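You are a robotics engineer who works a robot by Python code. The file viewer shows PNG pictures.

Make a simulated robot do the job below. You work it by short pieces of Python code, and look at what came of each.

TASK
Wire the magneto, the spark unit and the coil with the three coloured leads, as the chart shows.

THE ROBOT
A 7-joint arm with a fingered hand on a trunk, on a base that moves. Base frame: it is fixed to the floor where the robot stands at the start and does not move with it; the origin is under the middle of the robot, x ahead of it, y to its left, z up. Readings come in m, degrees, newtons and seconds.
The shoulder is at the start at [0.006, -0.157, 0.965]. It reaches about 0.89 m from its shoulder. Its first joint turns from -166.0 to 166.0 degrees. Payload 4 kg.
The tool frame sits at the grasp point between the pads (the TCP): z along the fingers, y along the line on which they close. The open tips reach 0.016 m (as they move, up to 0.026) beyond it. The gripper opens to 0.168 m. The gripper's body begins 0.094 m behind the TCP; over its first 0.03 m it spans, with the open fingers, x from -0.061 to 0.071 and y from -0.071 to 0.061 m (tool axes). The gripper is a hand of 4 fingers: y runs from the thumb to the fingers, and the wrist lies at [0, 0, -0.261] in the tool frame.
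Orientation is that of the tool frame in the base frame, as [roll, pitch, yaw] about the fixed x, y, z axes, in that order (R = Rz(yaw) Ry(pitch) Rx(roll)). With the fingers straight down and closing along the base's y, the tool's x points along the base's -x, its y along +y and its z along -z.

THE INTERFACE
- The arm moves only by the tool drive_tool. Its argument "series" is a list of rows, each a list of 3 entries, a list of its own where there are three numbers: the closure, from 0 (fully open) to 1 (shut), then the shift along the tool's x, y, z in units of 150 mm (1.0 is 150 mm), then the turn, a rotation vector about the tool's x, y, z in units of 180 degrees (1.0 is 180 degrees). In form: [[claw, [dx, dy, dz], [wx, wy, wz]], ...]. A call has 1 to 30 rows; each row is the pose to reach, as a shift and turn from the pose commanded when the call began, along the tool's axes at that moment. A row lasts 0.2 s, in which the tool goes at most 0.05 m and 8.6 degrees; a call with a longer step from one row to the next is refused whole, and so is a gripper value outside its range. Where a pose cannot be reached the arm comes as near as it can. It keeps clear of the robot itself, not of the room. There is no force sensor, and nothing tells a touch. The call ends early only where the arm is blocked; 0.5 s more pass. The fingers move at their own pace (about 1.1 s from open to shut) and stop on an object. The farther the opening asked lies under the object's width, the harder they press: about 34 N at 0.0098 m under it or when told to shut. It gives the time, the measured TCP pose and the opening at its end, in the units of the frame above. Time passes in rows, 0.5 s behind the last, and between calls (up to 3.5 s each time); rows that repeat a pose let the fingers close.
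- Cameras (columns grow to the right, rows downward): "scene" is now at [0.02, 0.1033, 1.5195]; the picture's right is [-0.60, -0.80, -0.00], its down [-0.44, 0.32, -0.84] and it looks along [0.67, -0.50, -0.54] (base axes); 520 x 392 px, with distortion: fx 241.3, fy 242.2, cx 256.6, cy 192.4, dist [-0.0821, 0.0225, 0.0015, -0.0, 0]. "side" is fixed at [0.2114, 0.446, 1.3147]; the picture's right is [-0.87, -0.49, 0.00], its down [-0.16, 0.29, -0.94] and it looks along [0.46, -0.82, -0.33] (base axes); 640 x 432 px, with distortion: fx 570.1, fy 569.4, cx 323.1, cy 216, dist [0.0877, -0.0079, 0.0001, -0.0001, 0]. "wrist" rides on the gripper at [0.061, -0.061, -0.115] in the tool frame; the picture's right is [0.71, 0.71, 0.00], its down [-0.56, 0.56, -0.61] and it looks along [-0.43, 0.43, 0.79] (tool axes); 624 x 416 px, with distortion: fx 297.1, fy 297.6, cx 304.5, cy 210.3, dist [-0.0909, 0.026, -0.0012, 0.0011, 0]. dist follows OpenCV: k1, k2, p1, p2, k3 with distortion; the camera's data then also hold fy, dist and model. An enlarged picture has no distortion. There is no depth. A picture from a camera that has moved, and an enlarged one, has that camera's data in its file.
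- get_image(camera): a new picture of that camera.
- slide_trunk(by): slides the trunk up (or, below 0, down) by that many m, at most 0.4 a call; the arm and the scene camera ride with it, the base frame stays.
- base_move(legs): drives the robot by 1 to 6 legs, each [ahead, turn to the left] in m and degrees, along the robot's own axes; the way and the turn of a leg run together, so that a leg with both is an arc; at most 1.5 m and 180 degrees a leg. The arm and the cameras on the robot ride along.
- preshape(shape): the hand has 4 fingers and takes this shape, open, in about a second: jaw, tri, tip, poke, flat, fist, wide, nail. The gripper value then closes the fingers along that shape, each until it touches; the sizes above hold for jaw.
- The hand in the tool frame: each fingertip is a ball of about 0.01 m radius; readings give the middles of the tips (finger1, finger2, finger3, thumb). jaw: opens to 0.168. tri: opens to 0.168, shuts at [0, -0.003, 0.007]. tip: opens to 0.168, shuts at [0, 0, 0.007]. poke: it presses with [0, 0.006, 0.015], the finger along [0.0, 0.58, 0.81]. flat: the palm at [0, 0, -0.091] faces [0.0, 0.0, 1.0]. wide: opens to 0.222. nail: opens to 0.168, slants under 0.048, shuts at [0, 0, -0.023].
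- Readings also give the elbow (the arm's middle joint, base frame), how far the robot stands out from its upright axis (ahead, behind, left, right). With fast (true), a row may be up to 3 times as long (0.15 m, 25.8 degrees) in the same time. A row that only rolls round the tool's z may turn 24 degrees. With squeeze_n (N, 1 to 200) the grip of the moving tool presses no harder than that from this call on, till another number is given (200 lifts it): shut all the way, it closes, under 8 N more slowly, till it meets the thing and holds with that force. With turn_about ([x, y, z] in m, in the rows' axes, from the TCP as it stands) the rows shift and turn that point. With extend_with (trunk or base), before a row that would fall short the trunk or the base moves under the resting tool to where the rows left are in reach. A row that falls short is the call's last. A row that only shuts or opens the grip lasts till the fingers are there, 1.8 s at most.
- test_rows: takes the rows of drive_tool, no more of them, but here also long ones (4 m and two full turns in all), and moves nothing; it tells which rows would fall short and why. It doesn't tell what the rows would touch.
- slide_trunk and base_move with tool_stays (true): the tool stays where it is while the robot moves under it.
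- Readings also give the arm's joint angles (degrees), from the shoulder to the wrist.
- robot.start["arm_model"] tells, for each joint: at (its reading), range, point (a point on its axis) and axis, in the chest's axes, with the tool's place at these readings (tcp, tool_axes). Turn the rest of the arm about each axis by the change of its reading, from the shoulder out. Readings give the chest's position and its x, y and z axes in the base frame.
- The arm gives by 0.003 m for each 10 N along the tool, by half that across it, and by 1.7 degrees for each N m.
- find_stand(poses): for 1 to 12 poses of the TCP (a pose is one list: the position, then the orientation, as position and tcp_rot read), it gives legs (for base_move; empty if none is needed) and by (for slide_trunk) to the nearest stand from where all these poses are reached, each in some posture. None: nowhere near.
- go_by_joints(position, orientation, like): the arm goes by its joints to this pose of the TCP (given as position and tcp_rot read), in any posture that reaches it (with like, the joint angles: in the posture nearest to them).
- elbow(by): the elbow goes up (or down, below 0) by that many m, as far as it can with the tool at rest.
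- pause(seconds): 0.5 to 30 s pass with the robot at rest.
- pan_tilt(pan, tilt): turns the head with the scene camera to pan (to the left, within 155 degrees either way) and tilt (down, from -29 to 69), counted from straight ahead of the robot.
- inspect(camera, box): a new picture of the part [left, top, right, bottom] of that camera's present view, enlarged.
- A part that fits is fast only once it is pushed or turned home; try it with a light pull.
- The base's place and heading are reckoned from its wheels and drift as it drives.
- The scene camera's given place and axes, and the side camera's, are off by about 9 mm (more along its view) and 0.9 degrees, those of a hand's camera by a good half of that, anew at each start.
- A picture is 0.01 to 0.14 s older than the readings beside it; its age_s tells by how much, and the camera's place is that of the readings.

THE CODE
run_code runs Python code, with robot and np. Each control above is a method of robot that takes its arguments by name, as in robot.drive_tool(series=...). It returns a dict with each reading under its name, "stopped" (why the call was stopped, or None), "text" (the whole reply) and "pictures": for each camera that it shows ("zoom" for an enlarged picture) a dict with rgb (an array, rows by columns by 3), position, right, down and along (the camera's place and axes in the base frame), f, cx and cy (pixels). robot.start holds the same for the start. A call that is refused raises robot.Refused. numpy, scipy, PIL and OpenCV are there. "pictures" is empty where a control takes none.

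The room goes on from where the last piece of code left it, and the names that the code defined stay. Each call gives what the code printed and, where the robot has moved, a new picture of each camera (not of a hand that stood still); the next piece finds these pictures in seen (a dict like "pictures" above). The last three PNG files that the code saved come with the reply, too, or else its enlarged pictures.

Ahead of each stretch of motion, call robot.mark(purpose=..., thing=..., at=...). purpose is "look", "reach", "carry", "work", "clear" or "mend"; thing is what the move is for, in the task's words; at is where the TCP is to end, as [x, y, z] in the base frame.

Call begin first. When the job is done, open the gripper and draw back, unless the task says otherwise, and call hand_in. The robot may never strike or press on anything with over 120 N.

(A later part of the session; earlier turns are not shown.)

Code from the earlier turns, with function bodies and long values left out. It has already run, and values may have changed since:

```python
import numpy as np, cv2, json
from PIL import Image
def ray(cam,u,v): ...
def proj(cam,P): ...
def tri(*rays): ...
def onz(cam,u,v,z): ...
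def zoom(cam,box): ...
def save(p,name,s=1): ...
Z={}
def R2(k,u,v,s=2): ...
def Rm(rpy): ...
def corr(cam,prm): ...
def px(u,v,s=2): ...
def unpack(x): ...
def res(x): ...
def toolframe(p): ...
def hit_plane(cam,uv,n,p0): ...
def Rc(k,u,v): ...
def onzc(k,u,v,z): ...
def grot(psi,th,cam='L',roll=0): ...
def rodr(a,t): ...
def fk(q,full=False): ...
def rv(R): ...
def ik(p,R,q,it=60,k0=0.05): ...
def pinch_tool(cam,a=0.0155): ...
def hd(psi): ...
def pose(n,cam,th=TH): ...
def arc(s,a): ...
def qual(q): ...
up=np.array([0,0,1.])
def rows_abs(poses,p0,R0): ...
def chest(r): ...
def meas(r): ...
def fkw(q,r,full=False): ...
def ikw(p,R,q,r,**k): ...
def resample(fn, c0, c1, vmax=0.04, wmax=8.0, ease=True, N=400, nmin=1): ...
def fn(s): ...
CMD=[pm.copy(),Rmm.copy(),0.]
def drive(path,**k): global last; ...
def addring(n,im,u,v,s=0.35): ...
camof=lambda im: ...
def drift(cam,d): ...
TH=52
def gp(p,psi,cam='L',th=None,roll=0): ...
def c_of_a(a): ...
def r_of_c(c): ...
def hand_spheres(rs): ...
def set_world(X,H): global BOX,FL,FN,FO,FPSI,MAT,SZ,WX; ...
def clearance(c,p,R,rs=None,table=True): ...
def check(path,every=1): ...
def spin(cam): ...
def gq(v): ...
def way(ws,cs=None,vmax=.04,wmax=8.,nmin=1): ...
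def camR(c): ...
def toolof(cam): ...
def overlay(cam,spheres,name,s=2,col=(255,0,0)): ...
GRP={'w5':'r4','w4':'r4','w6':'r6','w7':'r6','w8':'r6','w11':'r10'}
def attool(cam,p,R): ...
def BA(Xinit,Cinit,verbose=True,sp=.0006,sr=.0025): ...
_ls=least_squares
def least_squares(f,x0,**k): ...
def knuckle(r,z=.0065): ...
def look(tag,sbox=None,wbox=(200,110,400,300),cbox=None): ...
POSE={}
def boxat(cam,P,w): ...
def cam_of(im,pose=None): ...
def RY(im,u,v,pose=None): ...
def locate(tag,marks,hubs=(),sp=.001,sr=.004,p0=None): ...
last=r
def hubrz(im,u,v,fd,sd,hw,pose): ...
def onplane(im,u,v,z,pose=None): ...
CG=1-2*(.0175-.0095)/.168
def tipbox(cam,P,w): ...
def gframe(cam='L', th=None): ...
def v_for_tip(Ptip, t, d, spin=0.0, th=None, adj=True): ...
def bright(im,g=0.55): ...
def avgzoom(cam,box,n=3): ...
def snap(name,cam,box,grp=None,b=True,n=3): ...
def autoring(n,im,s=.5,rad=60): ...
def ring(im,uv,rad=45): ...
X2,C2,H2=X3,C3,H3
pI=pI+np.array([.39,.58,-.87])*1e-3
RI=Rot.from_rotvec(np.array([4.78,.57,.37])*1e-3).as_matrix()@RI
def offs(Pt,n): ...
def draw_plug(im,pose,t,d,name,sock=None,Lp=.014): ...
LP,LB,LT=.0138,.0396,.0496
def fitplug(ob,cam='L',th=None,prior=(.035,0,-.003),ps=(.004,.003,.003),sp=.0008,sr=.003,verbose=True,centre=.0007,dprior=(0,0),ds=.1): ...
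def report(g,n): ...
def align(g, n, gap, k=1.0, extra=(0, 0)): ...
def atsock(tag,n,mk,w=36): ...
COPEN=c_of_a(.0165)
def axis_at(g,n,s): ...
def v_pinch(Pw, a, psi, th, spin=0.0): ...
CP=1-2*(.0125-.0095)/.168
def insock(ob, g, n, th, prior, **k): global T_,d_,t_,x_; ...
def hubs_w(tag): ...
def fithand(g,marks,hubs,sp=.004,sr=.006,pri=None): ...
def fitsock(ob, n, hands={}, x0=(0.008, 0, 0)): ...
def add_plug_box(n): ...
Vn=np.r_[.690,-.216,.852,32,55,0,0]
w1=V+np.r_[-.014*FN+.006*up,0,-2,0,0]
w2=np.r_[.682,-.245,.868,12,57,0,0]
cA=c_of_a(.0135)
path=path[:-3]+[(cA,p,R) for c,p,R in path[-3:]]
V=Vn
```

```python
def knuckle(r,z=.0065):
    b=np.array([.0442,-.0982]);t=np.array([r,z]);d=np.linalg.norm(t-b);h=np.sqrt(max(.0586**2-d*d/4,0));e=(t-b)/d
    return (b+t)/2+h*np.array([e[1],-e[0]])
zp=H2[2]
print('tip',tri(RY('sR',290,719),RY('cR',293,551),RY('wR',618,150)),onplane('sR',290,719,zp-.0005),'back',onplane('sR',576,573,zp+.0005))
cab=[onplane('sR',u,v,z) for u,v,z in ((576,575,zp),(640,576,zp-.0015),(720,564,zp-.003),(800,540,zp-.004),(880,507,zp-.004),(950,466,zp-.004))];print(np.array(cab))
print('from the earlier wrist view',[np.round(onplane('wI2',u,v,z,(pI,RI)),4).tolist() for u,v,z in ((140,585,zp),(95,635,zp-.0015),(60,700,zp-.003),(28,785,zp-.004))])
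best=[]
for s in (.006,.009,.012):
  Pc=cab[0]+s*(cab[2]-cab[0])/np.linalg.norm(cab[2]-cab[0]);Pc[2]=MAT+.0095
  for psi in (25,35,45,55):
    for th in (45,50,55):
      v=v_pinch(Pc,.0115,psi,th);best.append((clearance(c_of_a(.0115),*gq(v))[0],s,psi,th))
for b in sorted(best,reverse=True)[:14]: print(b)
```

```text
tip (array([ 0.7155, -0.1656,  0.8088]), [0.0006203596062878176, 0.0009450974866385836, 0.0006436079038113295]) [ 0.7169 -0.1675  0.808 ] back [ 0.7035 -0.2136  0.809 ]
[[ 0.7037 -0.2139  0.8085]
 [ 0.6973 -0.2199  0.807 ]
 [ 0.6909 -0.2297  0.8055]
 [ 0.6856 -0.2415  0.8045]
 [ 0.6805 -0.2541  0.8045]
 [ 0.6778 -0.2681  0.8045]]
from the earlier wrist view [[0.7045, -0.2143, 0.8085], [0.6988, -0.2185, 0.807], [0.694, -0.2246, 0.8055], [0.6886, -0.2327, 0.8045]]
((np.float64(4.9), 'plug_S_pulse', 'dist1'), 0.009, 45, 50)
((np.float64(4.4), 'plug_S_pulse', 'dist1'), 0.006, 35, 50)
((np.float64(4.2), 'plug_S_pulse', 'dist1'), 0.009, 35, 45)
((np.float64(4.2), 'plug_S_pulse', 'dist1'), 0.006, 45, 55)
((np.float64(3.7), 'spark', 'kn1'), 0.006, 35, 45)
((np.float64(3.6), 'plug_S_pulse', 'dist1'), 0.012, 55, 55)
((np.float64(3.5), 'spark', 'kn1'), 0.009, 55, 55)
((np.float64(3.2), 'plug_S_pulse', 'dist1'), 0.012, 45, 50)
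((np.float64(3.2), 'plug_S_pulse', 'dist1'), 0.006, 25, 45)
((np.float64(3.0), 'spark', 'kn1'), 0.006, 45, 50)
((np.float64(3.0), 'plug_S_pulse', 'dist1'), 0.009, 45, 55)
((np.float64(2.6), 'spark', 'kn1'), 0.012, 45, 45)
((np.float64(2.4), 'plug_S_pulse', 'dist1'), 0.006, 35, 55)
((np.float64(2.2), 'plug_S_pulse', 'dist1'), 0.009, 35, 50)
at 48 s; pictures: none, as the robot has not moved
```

```python
Pc=np.array([.6995,-.2183,MAT+.0090]);psi=40;th=52
Vg=v_pinch(Pc,.0135,psi,th)
w1=Vg+np.r_[-.014*hd(psi)+.003*hd(psi+90)+.020*up,-3,1,0,0];w2=Vg+np.r_[-.009*hd(psi)+.005*up,0,0,0,0]
path=way([V,w1,w2,Vg],vmax=.008)
for c,p,R in path: print(np.round(p,3),clearance(c,p,R))
Vc=v_pinch(Pc-.0005*up,.0085,psi,th);Vc[:2]=Vg[:2];cC=1-2*(.0115-.0095)/.168
print(clearance(cC,*gq(Vc)))
assert min(clearance(*x)[0][0] for x in path)>1.5
robot.mark(purpose='reach',thing='blue lead, cable behind the second plug',at=list(map(float,gq(Vc)[0])))
r=drive(path);V=Vg
r=drive([(cC,)+gq(Vg+(Vc-Vg)*s) for s in (0,.35,.7,1)],squeeze_n=2);V=Vc
POSE['gS']=(CMD[0].copy(),CMD[1].copy(),last)
snap('sS','side',boxat('side',np.array([.70,-.215,.82]),90),b=False);snap('wS','wrist',[180,100,380,260],'gS')
```

```text
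[ 0.691 -0.216  0.866] ((np.float64(7.3), 'boot_S_pulse', 'dist2'), (np.float64(38.6), 'tip2'))
[ 0.69 -0.22  0.86] ((np.float64(5.9), 'boot_S_pulse', 'dist2'), (np.float64(32.5), 'tip2'))
[ 0.689 -0.223  0.853] ((np.float64(5.2), 'boot_S_pulse', 'dist2'), (np.float64(25.7), 'tip2'))
[ 0.689 -0.224  0.846] ((np.float64(7.6), 'boot_S_pulse', 'dist2'), (np.float64(18.4), 'tip2'))
[ 0.691 -0.223  0.839] ((np.float64(7.4), 'plug_S_pulse', 'dist1'), (np.float64(11.4), 'tip2'))
[ 0.694 -0.222  0.832] ((np.float64(3.1), 'plug_S_pulse', 'dist1'), (np.float64(5.0), 'tip2'))
[ 0.699 -0.219  0.828] ((np.float64(3.8), 'plug_S_pulse', 'dist1'), (np.float64(0.7), 'tip2'))
[ 0.702 -0.217  0.827] ((np.float64(5.4), 'spark', 'kn1'), (np.float64(-0.5), 'tip2'))
((np.float64(1.6), 'plug_S_pulse', 'dist1'), (np.float64(-0.7), 'tip2'))
t 50.5 pos [ 0.7013 -0.2162  0.8276] err mm [-0.3  0.3  0.9] deg [ 0.27 -0.17 -0.22] w 0.0199 q [60.4, -59.8, 44.0, 110.2, -46.2, -1.5, -10.1] chest z 1.0446
tips [[0.0187, -0.0002, 0.0071], [-0.0001, 0.0195, 0.0061], [-0.0191, 0.0004, 0.0063], [-0.0004, -0.0195, 0.005]]
t 52.3 pos [ 0.7018 -0.2157  0.8239] err mm [0.2 0.8 1.7] deg [ 0.38 -0.24 -0.18] w 0.0078 q [60.3, -59.6, 44.9, 110.0, -46.3, -1.9, -10.6] chest z 1.0446
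tips [[0.0121, -0.0001, 0.0063], [-0.0003, 0.0124, 0.0073], [-0.0124, 0.0001, 0.0064], [-0.0001, -0.0119, 0.0057]]
at 52 s; pictures: scene, wrist, side, sS.png, wS.png
```

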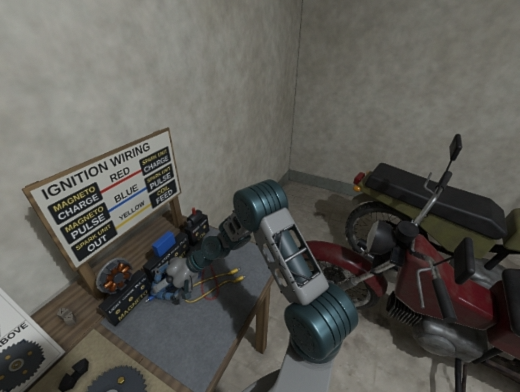

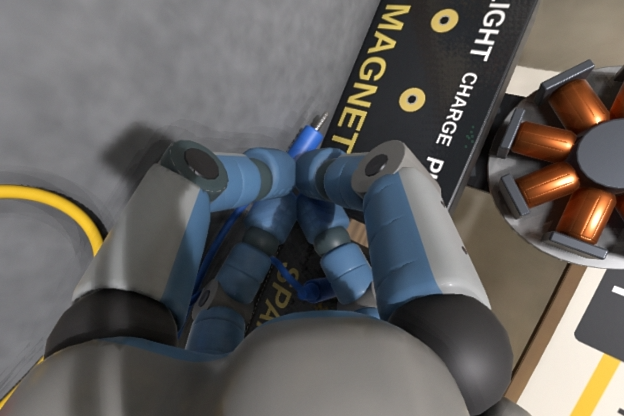

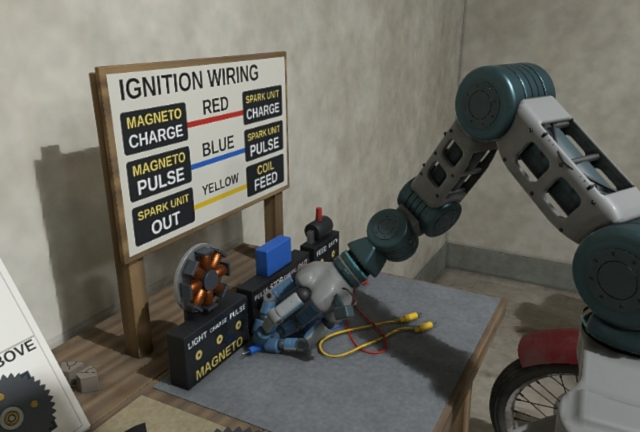

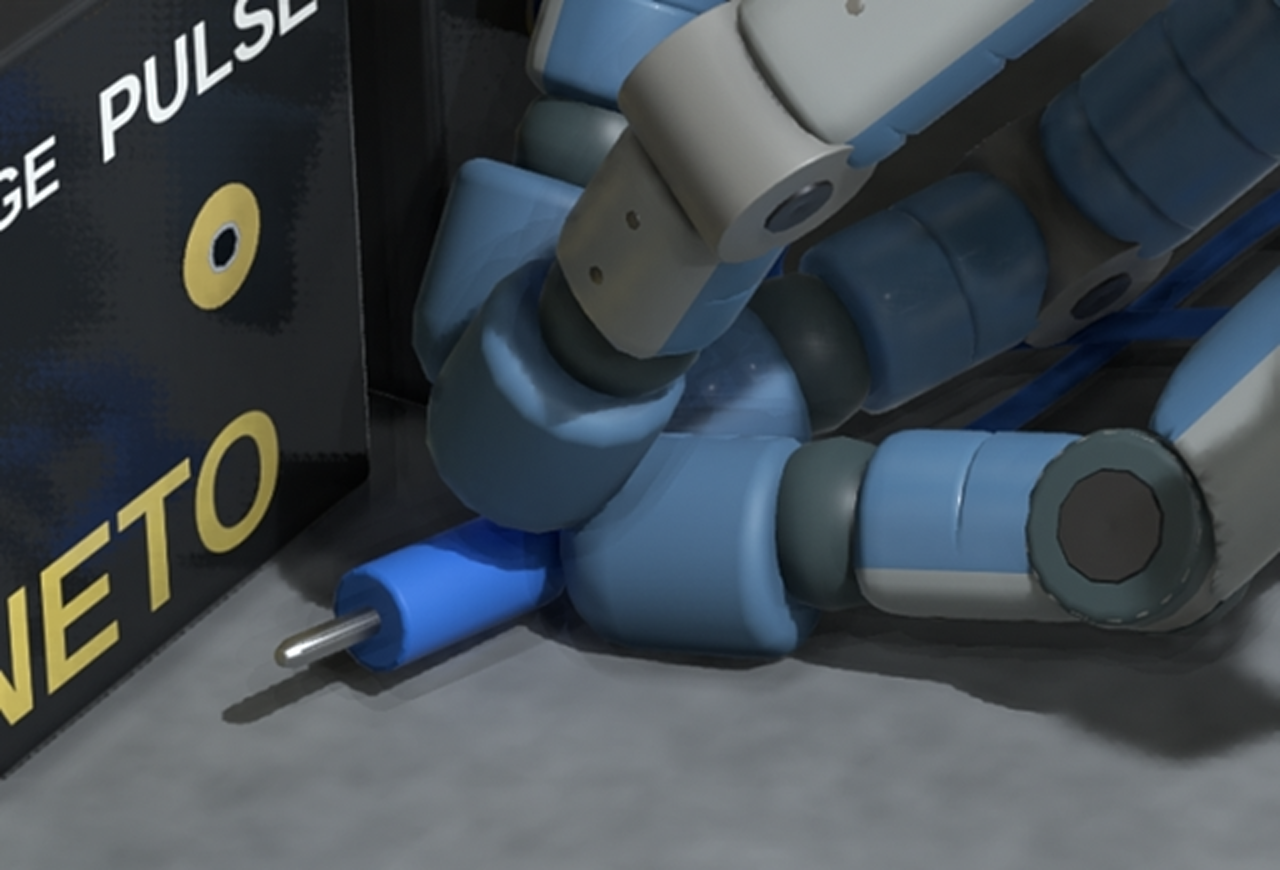

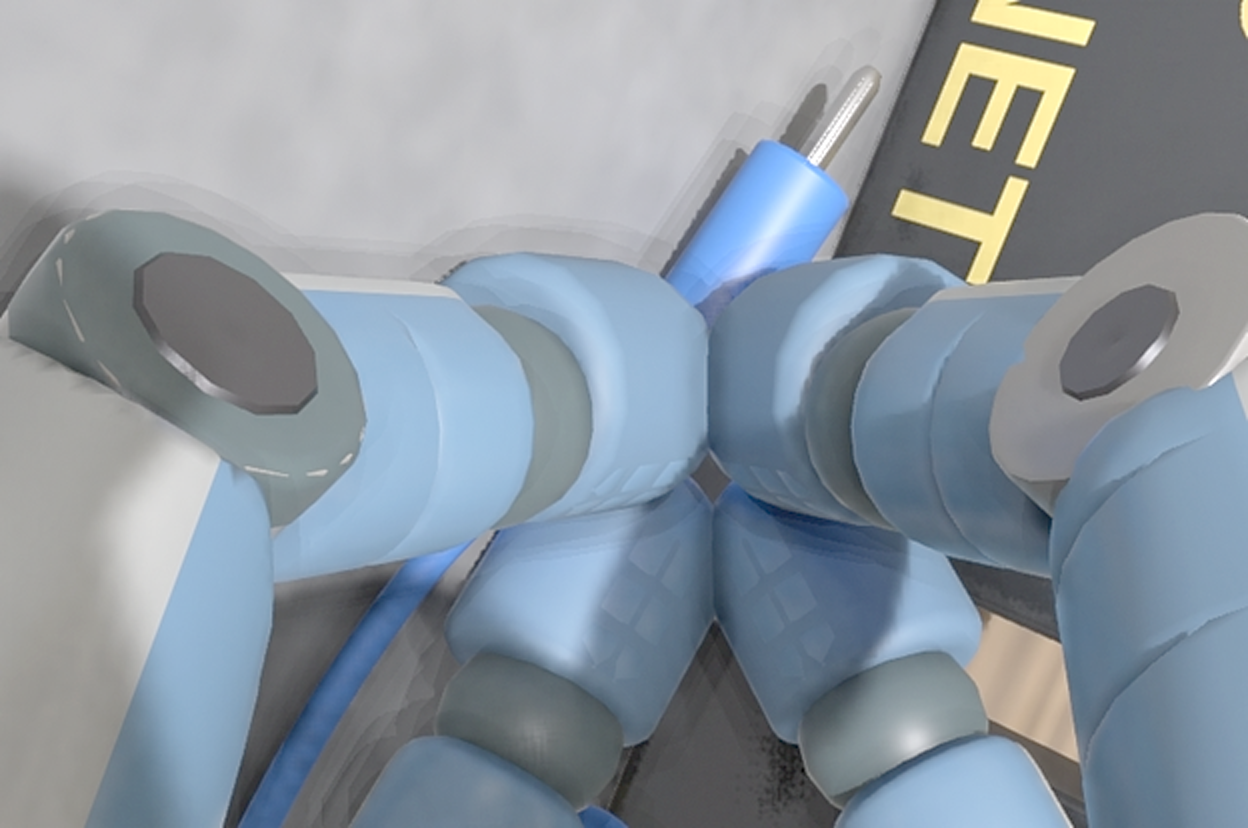

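```python
Vn=V+np.r_[-.052,.030,.0004,-12,0,0,0]
path=way([V,V+np.r_[-.012,.009,.0002,-2,0,0,0],Vn],vmax=.010);print([clearance(*x)[0] for x in path[:3]])
robot.mark(purpose='carry',thing='blue lead, second plug: draw it away from the magneto',at=list(map(float,path[-1][1])))
r=drive(path);V=Vn
POSE['gT']=(CMD[0].copy(),CMD[1].copy(),last)
snap('sT','side',boxat('side',np.array([.68,-.19,.82]),106),b=False);snap('wT','wrist',[180,90,380,250],'gT');snap('cT','scene',boxat('scene',np.array([.68,-.19,.82]),80),b=False)
```

```text
[(np.float64(4.3), 'plug_S_pulse', 'dist1'), (np.float64(11.0), 'plug_S_pulse', 'kn1'), (np.float64(16.3), 'boot_S_pulse', 'kn1')]
t 53.9 pos [ 0.6499 -0.1852  0.8226] err mm [-0.2  2.  -0. ] deg [ 0.01 -0.38  0.07] w 0.0075 q [64.7, -72.3, 35.0, 131.2, -37.9, -23.1, -4.2] chest z 1.0434
tips [[0.0121, -0.0001, 0.0063], [-0.0003, 0.0124, 0.0073], [-0.0124, 0.0001, 0.0064], [-0.0001, -0.0119, 0.0057]]
at 54 s; pictures: scene, wrist, side, sT.png, wT.png, cT.png
```

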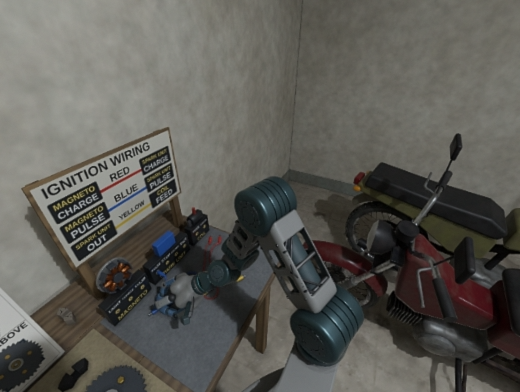

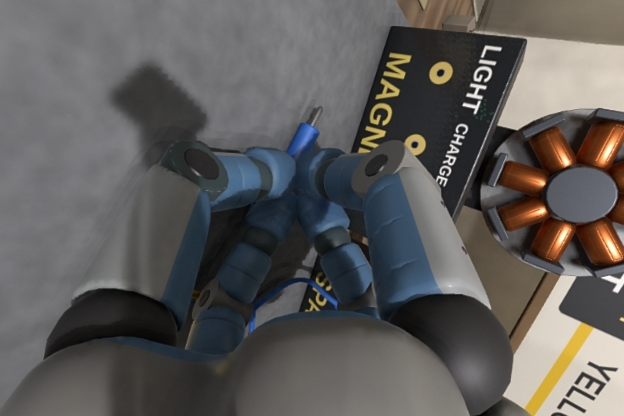

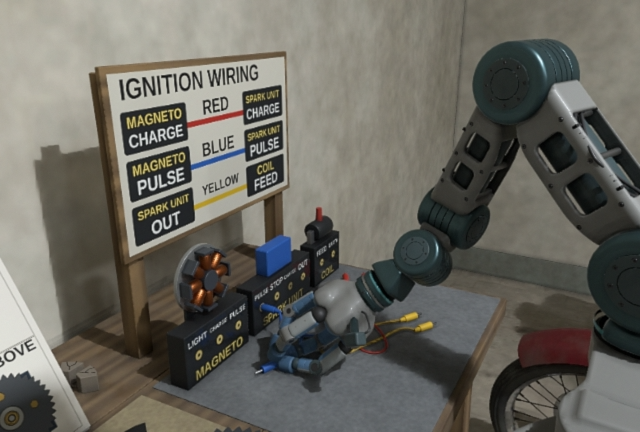

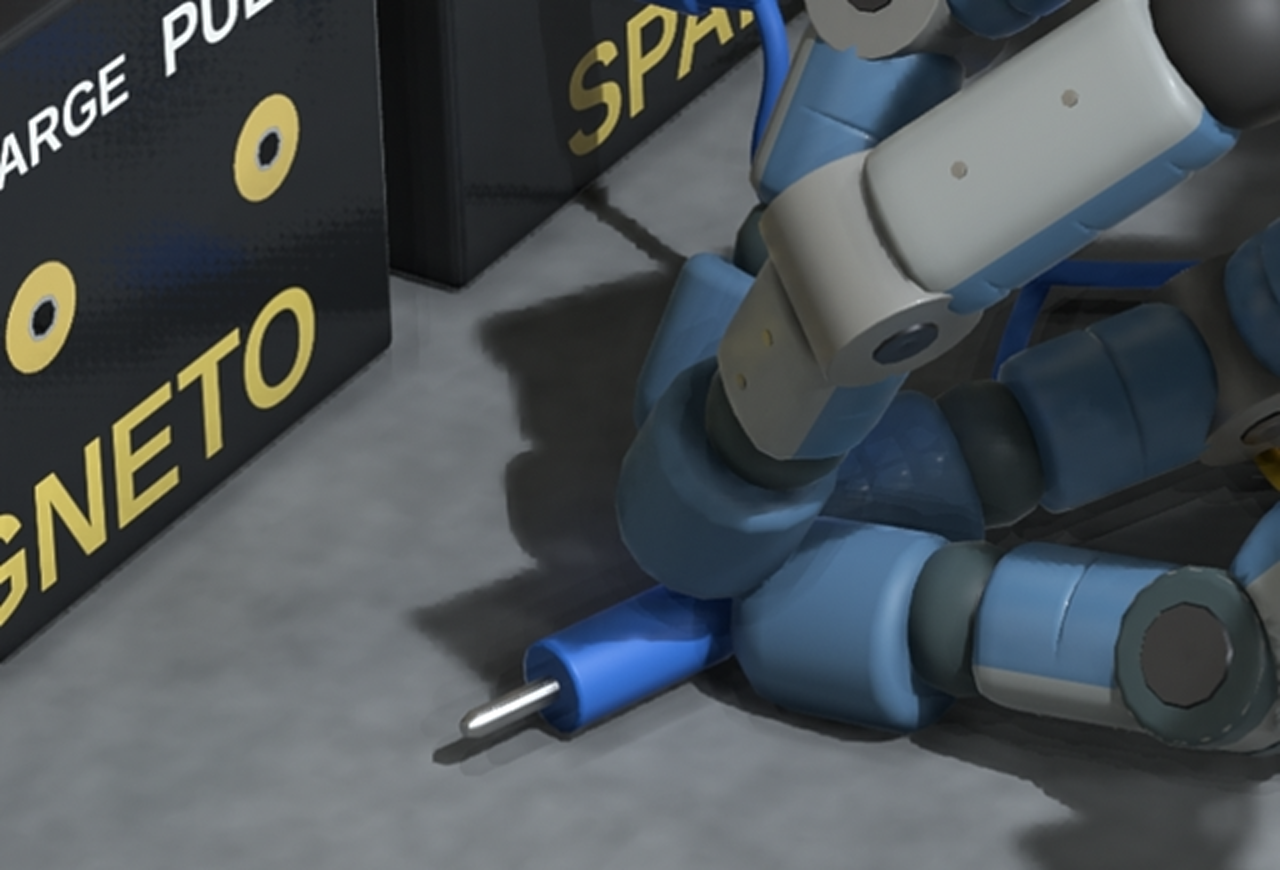

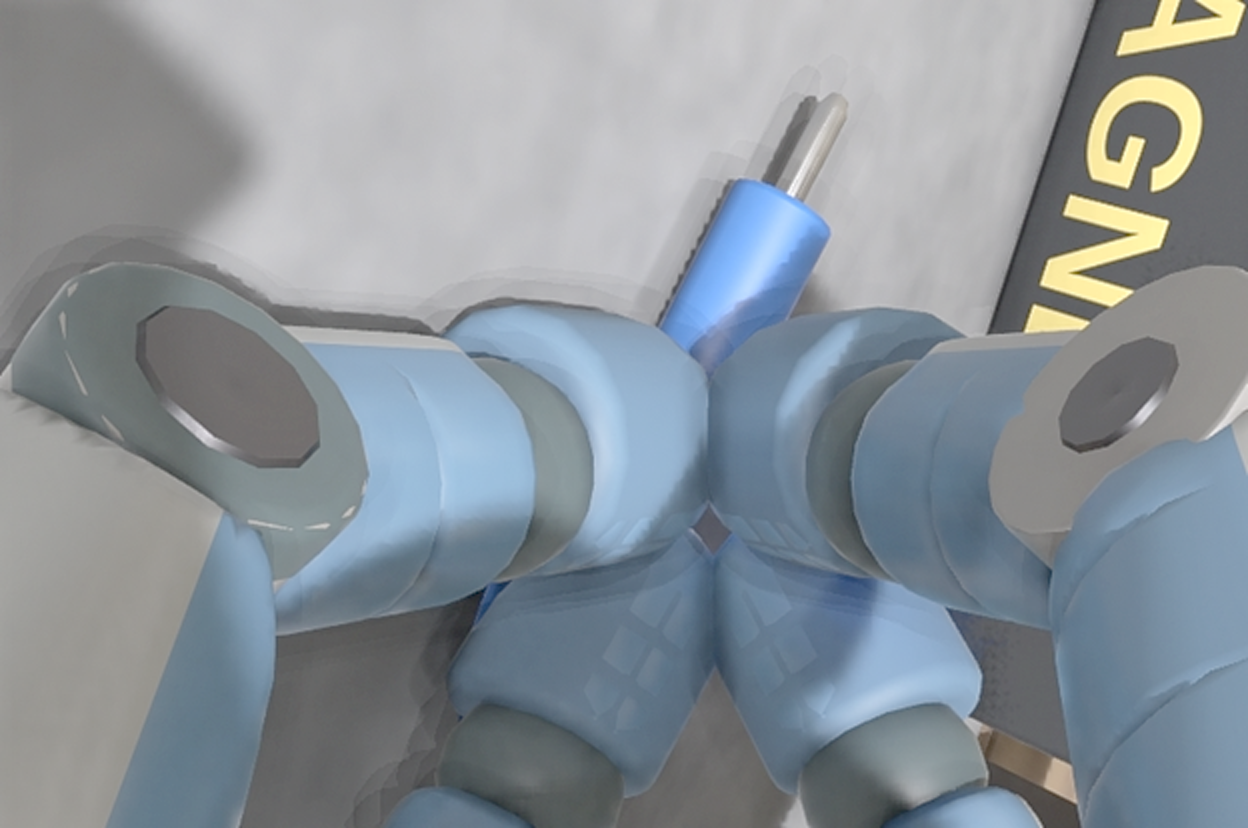

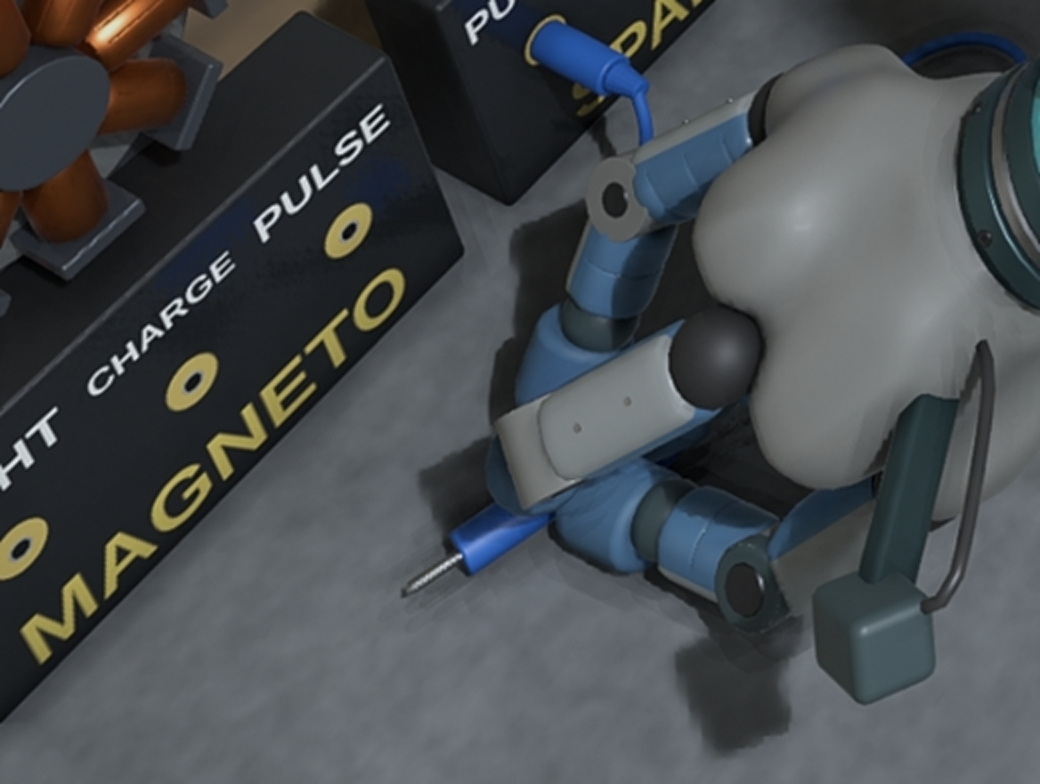

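```python
import inspect as _i
print(BOX, H2, FO)
print(last['text'])
for cam in ['scene','side','wrist']:
    im=robot.get_image(camera=cam)['pictures'][cam]
    Image.fromarray(im['rgb']).resize((im['rgb'].shape[1]*2,im['rgb'].shape[0]*2),Image.BICUBIC).save('full_'+cam+'.png')
```

```text
{'mag': ([0, -0.074, 0], [0.034, 0.074, 0.086]), 'spark': ([0, np.float64(-0.2782497191176834), 0], [0.034, np.float64(-0.09001123268074206), 0.086]), 'coil': ([0, np.float64(-0.40832577779450857), 0], [0.034, np.float64(-0.30219453093292775), 0.086]), 'stator': ([0.003, -0.055, 0.086], [0.04, 0.055, 0.197]), 'module': ([0.004, np.float64(-0.22621397899164383), 0.086], [0.03, np.float64(-0.14223131273501277), 0.136]), 'coiltop': ([0.002, np.float64(-0.39232577779450856), 0.086], [0.034, np.float64(-0.31619453093292776), 0.15]), 'chart': ([0.1, -0.38, 0.17], [0.13, 0.07, 0.5]), 'plug_S_pulse': ([-0.026, np.float64(-0.12201123268074206), np.float64(0.038833680303222436)], [0, np.float64(-0.11001123268074205), np.float64(0.05083368030322243)]), 'boot_S_pulse': ([-0.037, np.float64(-0.11951123268074205), np.float64(0.04133368030322243)], [-0.026, np.float64(-0.11251123268074205), np.float64(0.04833368030322244)])} [ 0.8475  0.8027  0.8085  0.0104  0.0118  0.0442 -0.0982  0.0578  0.0595  0.0577] [ 0.7371 -0.1405  0.8027]
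clock: 53.9
position: [0.6499, -0.1852, 0.8226]
tcp_rot: [137.4, -33.9, 86.7]
width: 0.0075
shape: jaw
fingertips: [[0.0121, -0.0001, 0.0063], [-0.0003, 0.0124, 0.0073], [-0.0124, 0.0001, 0.0064], [-0.0001, -0.0119, 0.0057]]
joint angles: [64.7, -72.3, 35.0, 131.2, -37.9, -23.1, -4.2]
elbow: [0.3597, -0.2946, 1.2368]
joints allow a turn about the tool's z of: [190.0, -180.0]
trunk travel left (down, up): [-0.529, 0.061]
robot x, y, heading: [0.1319, -0.0494, -25.2]
stands out: [0.564, 0.26, 0.267, 0.267]
chest position: [0.1326, -0.0499, 1.0434]
chest axes: [[0.9044, -0.4267, 0.0001], [0.4267, 0.9044, -0.0001], [-0.0001, 0.0001, 1.0]]
head pan, tilt: [-36.6, 33.0]
at 54 s; pictures: full_scene.png, full_side.png, full_wrist.png
```

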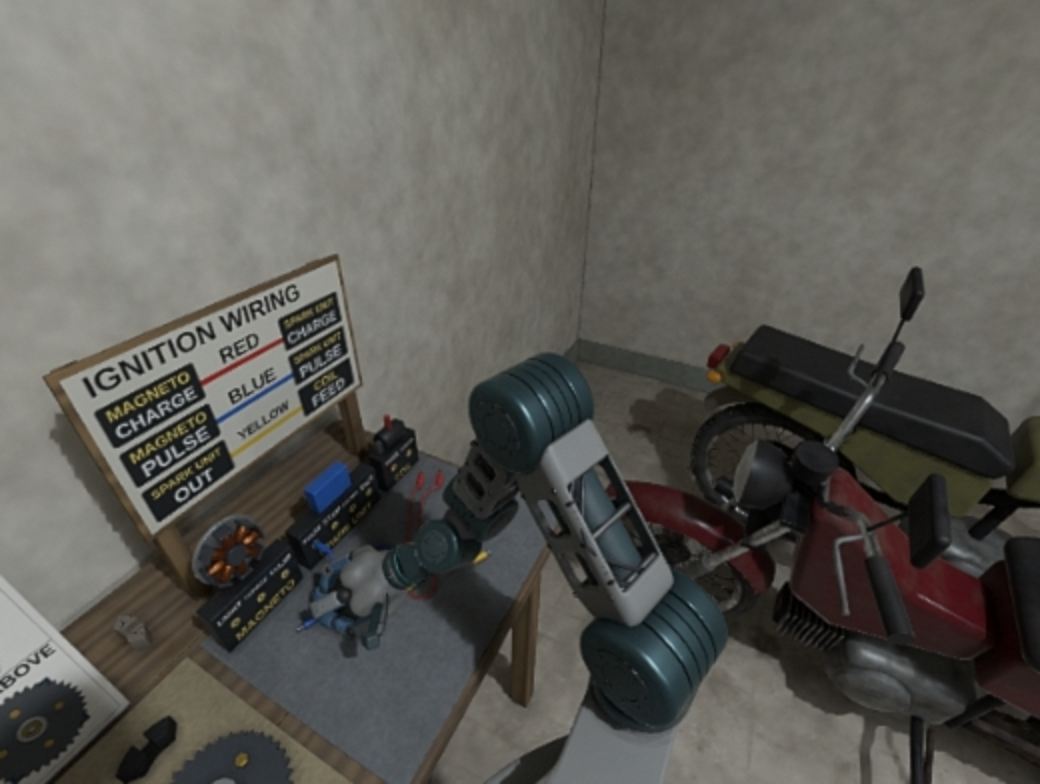

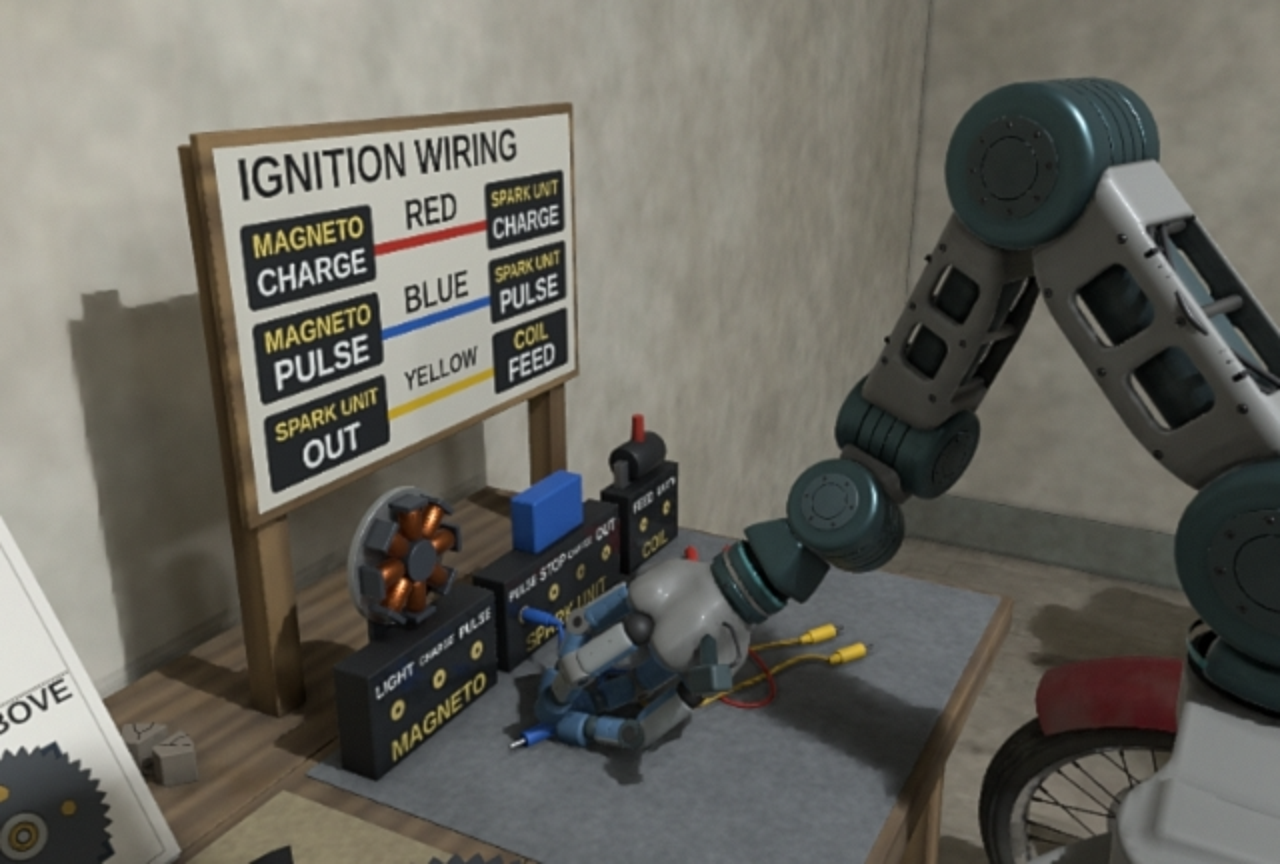

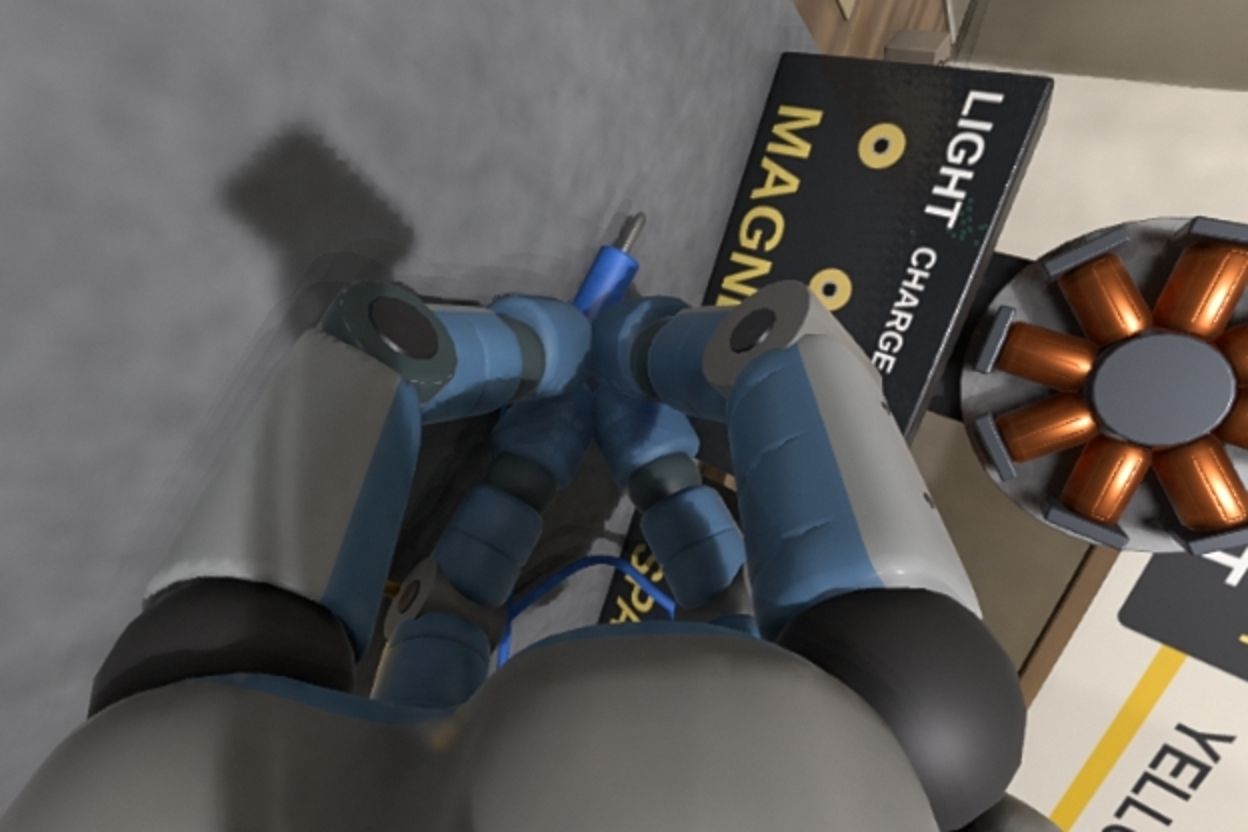

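```python
print(tri(RY('sT',466,728),RY('cT',404,594),RY('wT',836,97)))
print(tri(RY('sT',466,728),RY('cT',404,594)))
for im,u,v in (('sT',466,728),('cT',404,594),('wT',836,97),('sT',553,686)): print(im,onplane(im,u,v,H2[2]))
snap('sT2','side',boxat('side',np.array([.665,-.155,.81]),40))
snap('cT2','scene',boxat('scene',np.array([.665,-.155,.81]),36))
snap('wT2','wrist',[260,90,370,164],'gT')
```

```text
(array([ 0.6712, -0.1383,  0.8088]), [0.000612465448591339, 0.00041041813635425266, 0.0008289945159926362])
(array([ 0.6708, -0.1379,  0.81  ]), [5.064754087247157e-05, 5.0647540872629844e-05])
sT [ 0.6721 -0.1396  0.8085]
cT [ 0.6719 -0.1383  0.8085]
wT [ 0.6703 -0.1382  0.8085]
sT [ 0.6678 -0.1523  0.8085]
at 54 s; pictures: sT2.png, cT2.png, wT2.png
```

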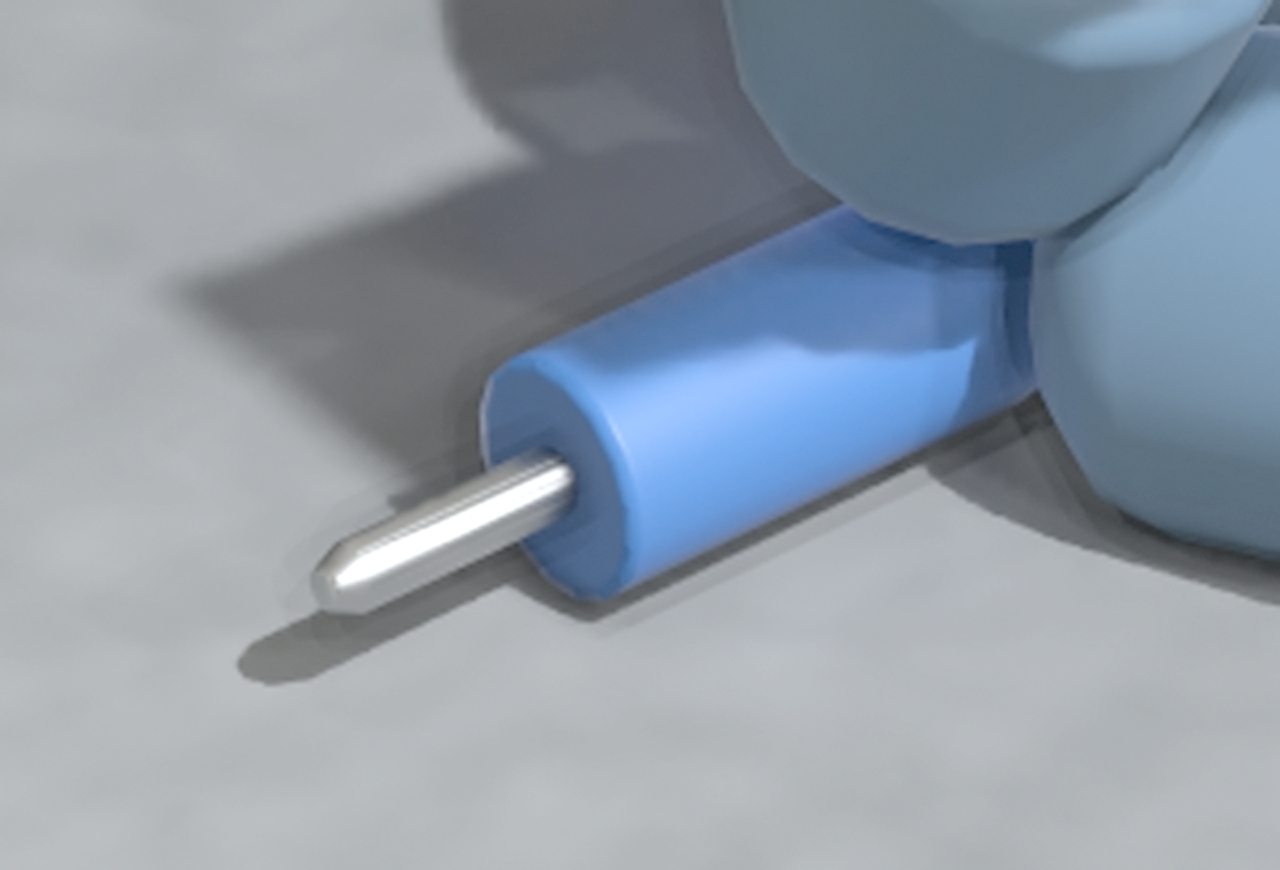

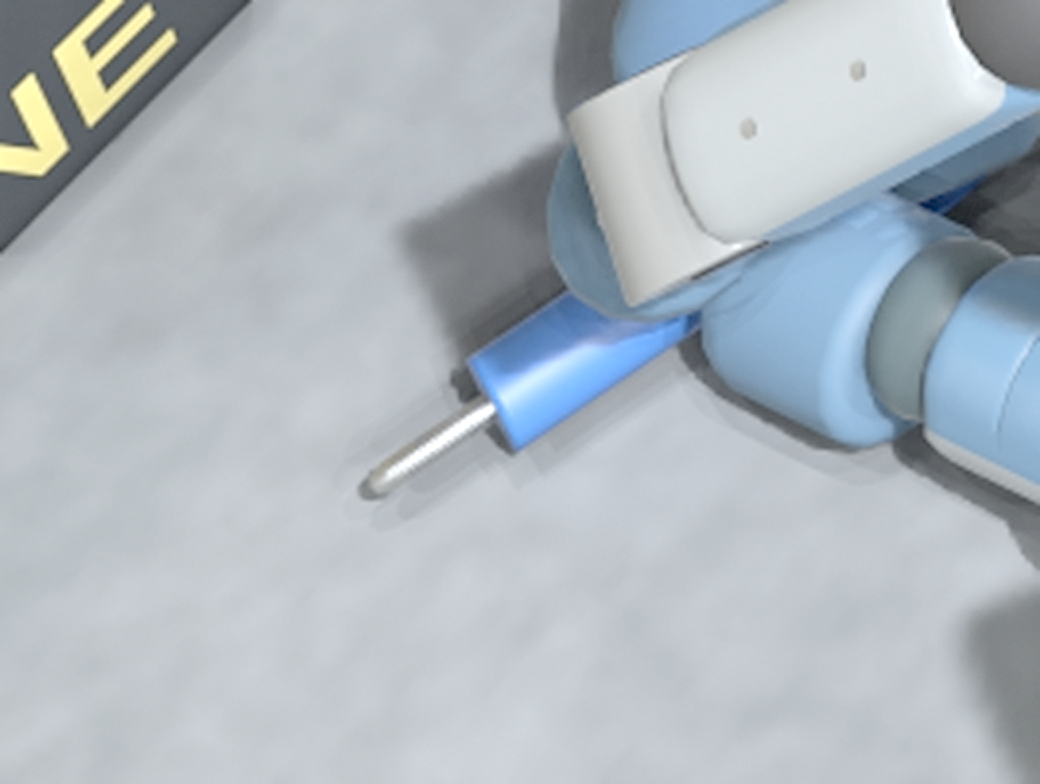

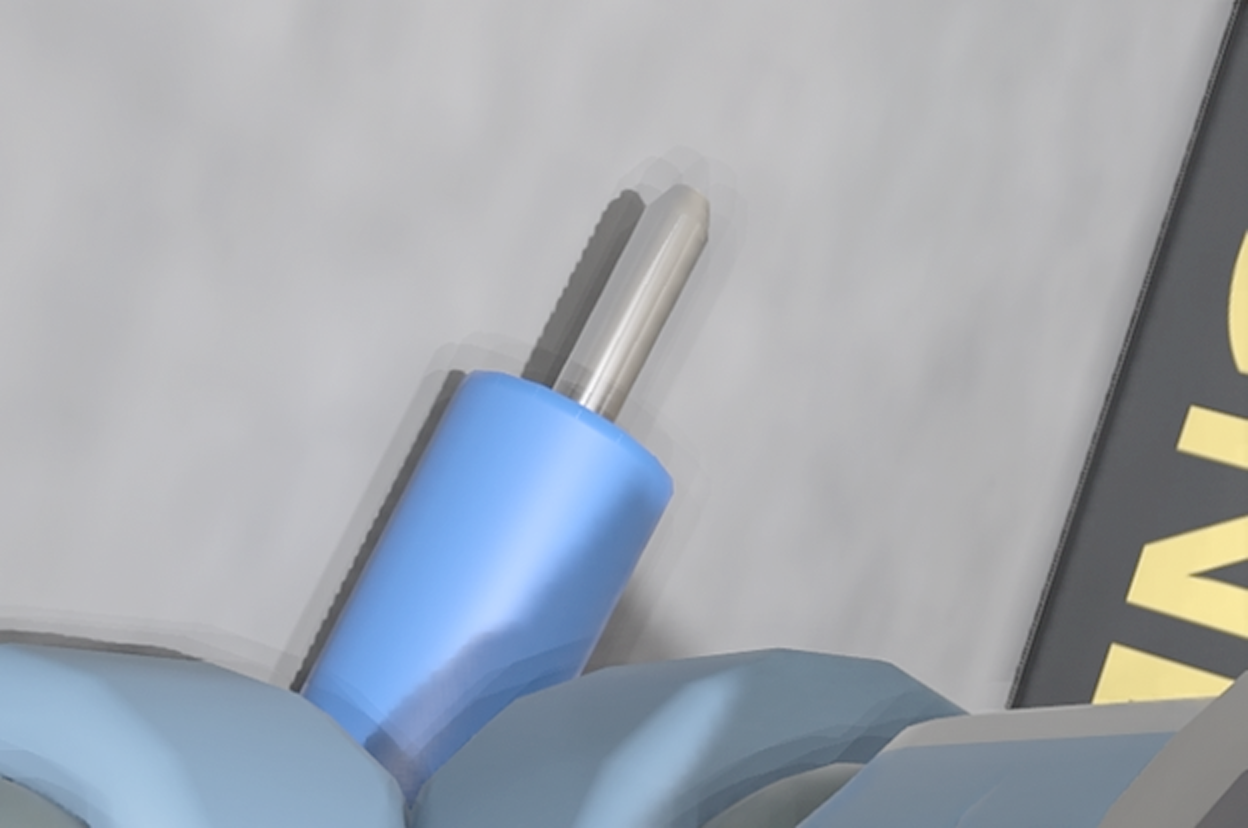

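```python
def fitmat(ob,t0,psi0,poses={},verbose=True):
    def un(x): return x[:3],np.array([np.cos(x[3])*np.cos(x[4]),np.sin(x[3])*np.cos(x[4]),np.sin(x[4])])
    def f(x):
        tw,dw=un(x);r=[]
        for im,k,u,v,s in ob:
            oo,dd=RY(im,u,v,poses.get(im));s=s*1e-3
            if k in('edge','pin'):
                n=np.cross(dd,dw);r.append((abs((tw-oo)@n)/np.linalg.norm(n)-(.006 if k=='edge' else .0018))/s);continue
            P=tw-dw*{'tip':0,'front':LP,'back':LT,'rear':LB}[k]
            e1=np.cross(dd,[0,0,1.]);e1/=np.linalg.norm(e1);e2=np.cross(dd,e1);r+=[(P-oo)@e1/s,(P-oo)@e2/s]
        r+=[((tw-.027*dw)[2]-H2[2])/.0005,x[4]/.04]
        return np.array(r)
    s=_ls(f,np.r_[t0[:2],H2[2],np.radians(psi0),0],x_scale=.01,method='lm');x=s.x;sd=np.sqrt(np.diag(np.linalg.inv(s.jac.T@s.jac)))
    if verbose: print('tip',np.round(x[:3],4),'+-',np.round(sd[:3]*1e3,1),'psi,pitch',np.round(np.degrees(x[3:]),1),'+-',np.round(np.degrees(sd[3:]),1),'res',np.round(s.fun,1))
    return x[:3],np.degrees(x[3])
def ringmarks(tag,mk):
    POSE['g'+tag]=(CMD[0].copy(),CMD[1].copy(),last)
    Z['w'+tag+'f']=robot.get_image(camera='wrist')['pictures']['wrist'];GRP['w'+tag+'f']='g'+tag
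    marks=[]
    for i,m in enumerate(mk):
        u,v=proj(cam_of('w'+tag+'f'),X2[m])[0];nm='w%sm%d'%(tag,i);u=np.clip(u,52,572);v=np.clip(v,35,381)
        Z[nm]=zoom('wrist',[u-52,v-35,u+52,v+35]);GRP[nm]='g'+tag;uv=autoring(m,nm,rad=130)
        if uv is not None: marks.append(('g'+tag,nm,'mark',uv[0]*2+.5,uv[1]*2+.5,.2,m))
    return marks
mk=ringmarks('T',['M_light'])
pT=fithand('gT',mk,[],sp=.0015,sr=.004)
ob=[('sT2','tip',322,587,.5),('sT2','front',557,477,.5),('sT2','edge',540,349,.3),('sT2','edge',845,205,.3),('sT2','edge',630,585,.3),('sT2','edge',1025,396,.3),
('cT2','tip',364,491,.7),('cT2','edge',470,356,.4),('cT2','edge',565,293,.4),('cT2','edge',518,450,.4),('cT2','edge',690,334,.4),
('wT2','tip',692,190,.5),('wT2','edge',467,376,.2),('wT2','edge',303,690,.2),('wT2','edge',672,490,.2),('wT2','edge',582,672,.2)]
tb,pb=fitmat(ob,np.array([.671,-.138]),68,{'wT2':pT})
fitmat(ob[:11],np.array([.671,-.138]),68);fitmat(ob[11:],np.array([.671,-.138]),68,{'wT2':pT});fitmat(ob[11:],np.array([.671,-.138]),68)
```

```text
M_light wTm0 [601.5 416. ] off [-4.7 -4.2] axes [57.1 72.7]
gT dev [ 0.23 -0.27  0.55] +- [1.41 0.6  0.61] [ 0.02 -0.02 -0.02] +- [0.22 0.22 0.22] res [ 0.  -0.1]
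tip [ 0.6719 -0.1385  0.8087] +- [0.5 0.4 0.4] psi,pitch [72.4  1.2] +- [1.4 1.2] res [-0.4  0.8 -0.4  0.6 -0.2 -0.1 -0.8 -0.5  0.7  0.5  0.6  0.3 -0.9 -0.3  0.7 -0.2 -0.2  0.6 -1.2 -0.6 -0.8  0.5]
tip [ 0.672  -0.1386  0.8089] +- [0.7 0.7 0.7] psi,pitch [71.8  1. ] +- [1.8 1.6] res [-0.4  0.3 -0.2  0.1 -0.8 -0.5 -0.1 -0.2  0.9  0.1  0.2  0.1 -0.5 -0.3 -0.2  0.4]
tip [ 0.6726 -0.1381  0.8081] +- [1.8 0.5 1.1] psi,pitch [70.2 -0.5] +- [3.2 2.2] res [ 0.  -0.1 -0.7 -0.  -0.6 -0.1 -0.2 -0.2]
tip [ 0.6716 -0.1379  0.808 ] +- [1.8 0.5 1.1] psi,pitch [70.1 -0.6] +- [3.2 2.2] res [ 0.  -0.1 -0.9 -0.1 -0.8 -0.3 -0.3 -0.3]
at 54 s; pictures: 288_zoom.png
```

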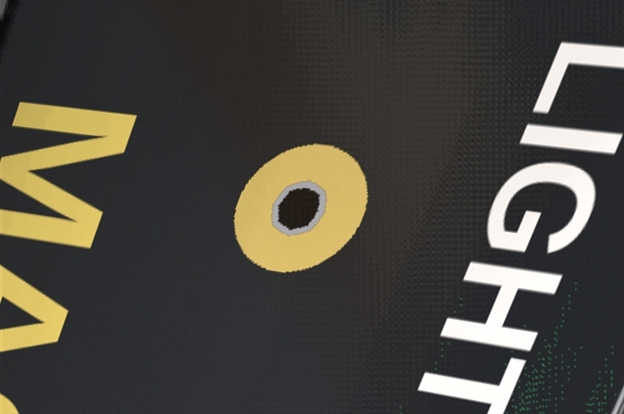

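```python
psi=72.;g=tb-.035*hd(psi);g[2]=.8100
V1=np.r_[g,psi,TH,0,0]
cO=c_of_a(.0166)
ws=[V,V+[0.001,0.001,.012,2,0,0,0],np.r_[(V[:2]+g[:2])/2,.826,50,TH,0,0],V1+[0,0,.013,0,0,0,0],V1]
path=[(cO,)+gq(V)]+way(ws,[cO]*5,vmax=.012,wmax=8)
check(path)
Vs=np.r_[X2['M_pulse']-.043*FN+[0,0,.0016],FPSI,TH,0,0]
p2=way([V1,V1+[0,0,.012,0,0,0,0],np.r_[.672,-.182,.842,40,TH,0,0],Vs+[-.012,0,0,3,0,0,0],Vs],[CG]*5)
check(p2)
for th in (52,62):
  for dx in (0,.018):
    Vq=np.r_[X2['M_pulse']-(.0425-dx)*FN+[0,0,-.009],FPSI+2,th,0,0];print(th,dx,clearance(CP,*gq(Vq)),robot.test_rows(series=rows_abs([(CP,)+gq(Vq)],CMD[0],CMD[1]))['text'].split('\n')[0])
```

```text
0 0.83 [ 0.65  -0.187  0.823] ((np.float64(42.1), 'boot_S_pulse', 'kn1'), (np.float64(-7.0), 'tip2'))
1 0.83 [ 0.65  -0.187  0.828] ((np.float64(44.8), 'boot_S_pulse', 'dist1'), (np.float64(-1.5), 'tip2'))
2 0.83 [ 0.652 -0.185  0.838] ((np.float64(48.9), 'boot_S_pulse', 'dist1'), (np.float64(8.0), 'tip2'))
3 0.83 [ 0.654 -0.181  0.841] ((np.float64(50.7), 'mag', 'kn1'), (np.float64(11.3), 'tip2'))
4 0.83 [ 0.656 -0.178  0.842] ((np.float64(42.1), 'boot_S_pulse', 'kn2'), (np.float64(12.8), 'tip2'))
5 0.83 [ 0.658 -0.175  0.842] ((np.float64(31.7), 'boot_S_pulse', 'kn2'), (np.float64(12.8), 'tip2'))
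6 0.83 [ 0.66  -0.172  0.842] ((np.float64(22.3), 'boot_S_pulse', 'kn2'), (np.float64(12.3), 'tip2'))
7 0.83 [ 0.662 -0.169  0.841] ((np.float64(15.7), 'boot_S_pulse', 'kn2'), (np.float64(11.2), 'tip2'))
8 0.83 [ 0.662 -0.168  0.832] ((np.float64(14.4), 'boot_S_pulse', 'prox2'), (np.float64(2.4), 'tip2'))
9 0.83 [ 0.662 -0.168  0.827] ((np.float64(15.8), 'boot_S_pulse', 'prox2'), (np.float64(-3.1), 'tip2'))
every row is in reach
0 0.9 [ 0.663 -0.168  0.844] ((np.float64(17.0), 'boot_S_pulse', 'prox2'), (np.float64(17.5), 'tip2'))
1 0.9 [ 0.666 -0.171  0.851] ((np.float64(18.2), 'boot_S_pulse', 'kn2'), (np.float64(25.0), 'tip2'))
2 0.9 [ 0.669 -0.174  0.854] ((np.float64(21.6), 'boot_S_pulse', 'kn2'), (np.float64(28.1), 'tip2'))
3 0.9 [ 0.672 -0.176  0.856] ((np.float64(26.1), 'boot_S_pulse', 'kn2'), (np.float64(30.0), 'tip2'))
4 0.9 [ 0.674 -0.179  0.858] ((np.float64(31.2), 'boot_S_pulse', 'kn2'), (np.float64(31.8), 'tip2'))
5 0.9 [ 0.677 -0.181  0.86 ] ((np.float64(33.4), 'mag', 'dist1'), (np.float64(34.0), 'tip2'))
6 0.9 [ 0.678 -0.184  0.862] ((np.float64(32.8), 'mag', 'tip1'), (np.float64(36.0), 'tip2'))
7 0.9 [ 0.68  -0.186  0.864] ((np.float64(32.2), 'mag', 'tip1'), (np.float64(37.7), 'tip2'))
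8 0.9 [ 0.682 -0.188  0.865] ((np.float64(30.9), 'mag', 'tip1'), (np.float64(38.9), 'tip2'))
9 0.9 [ 0.687 -0.189  0.866] ((np.float64(28.0), 'mag', 'tip1'), (np.float64(39.4), 'tip2'))
10 0.9 [ 0.699 -0.189  0.866] ((np.float64(16.3), 'mag', 'tip0'), (np.float64(39.4), 'tip2'))
every row is in reach
52 0 ((np.float64(17.7), 'mag', 'tip1'), (np.float64(31.5), 'tip2')) every row is in reach
52 0.018 ((np.float64(-0.3), 'mag', 'tip1'), (np.float64(31.5), 'tip2')) every row is in reach
62 0 ((np.float64(21.2), 'mag', 'tip1'), (np.float64(27.2), 'kn2')) every row is in reach
62 0.018 ((np.float64(3.2), 'mag', 'tip1'), (np.float64(27.2), 'kn2')) every row is in reach
at 54 s; pictures: scene, wrist, side
```

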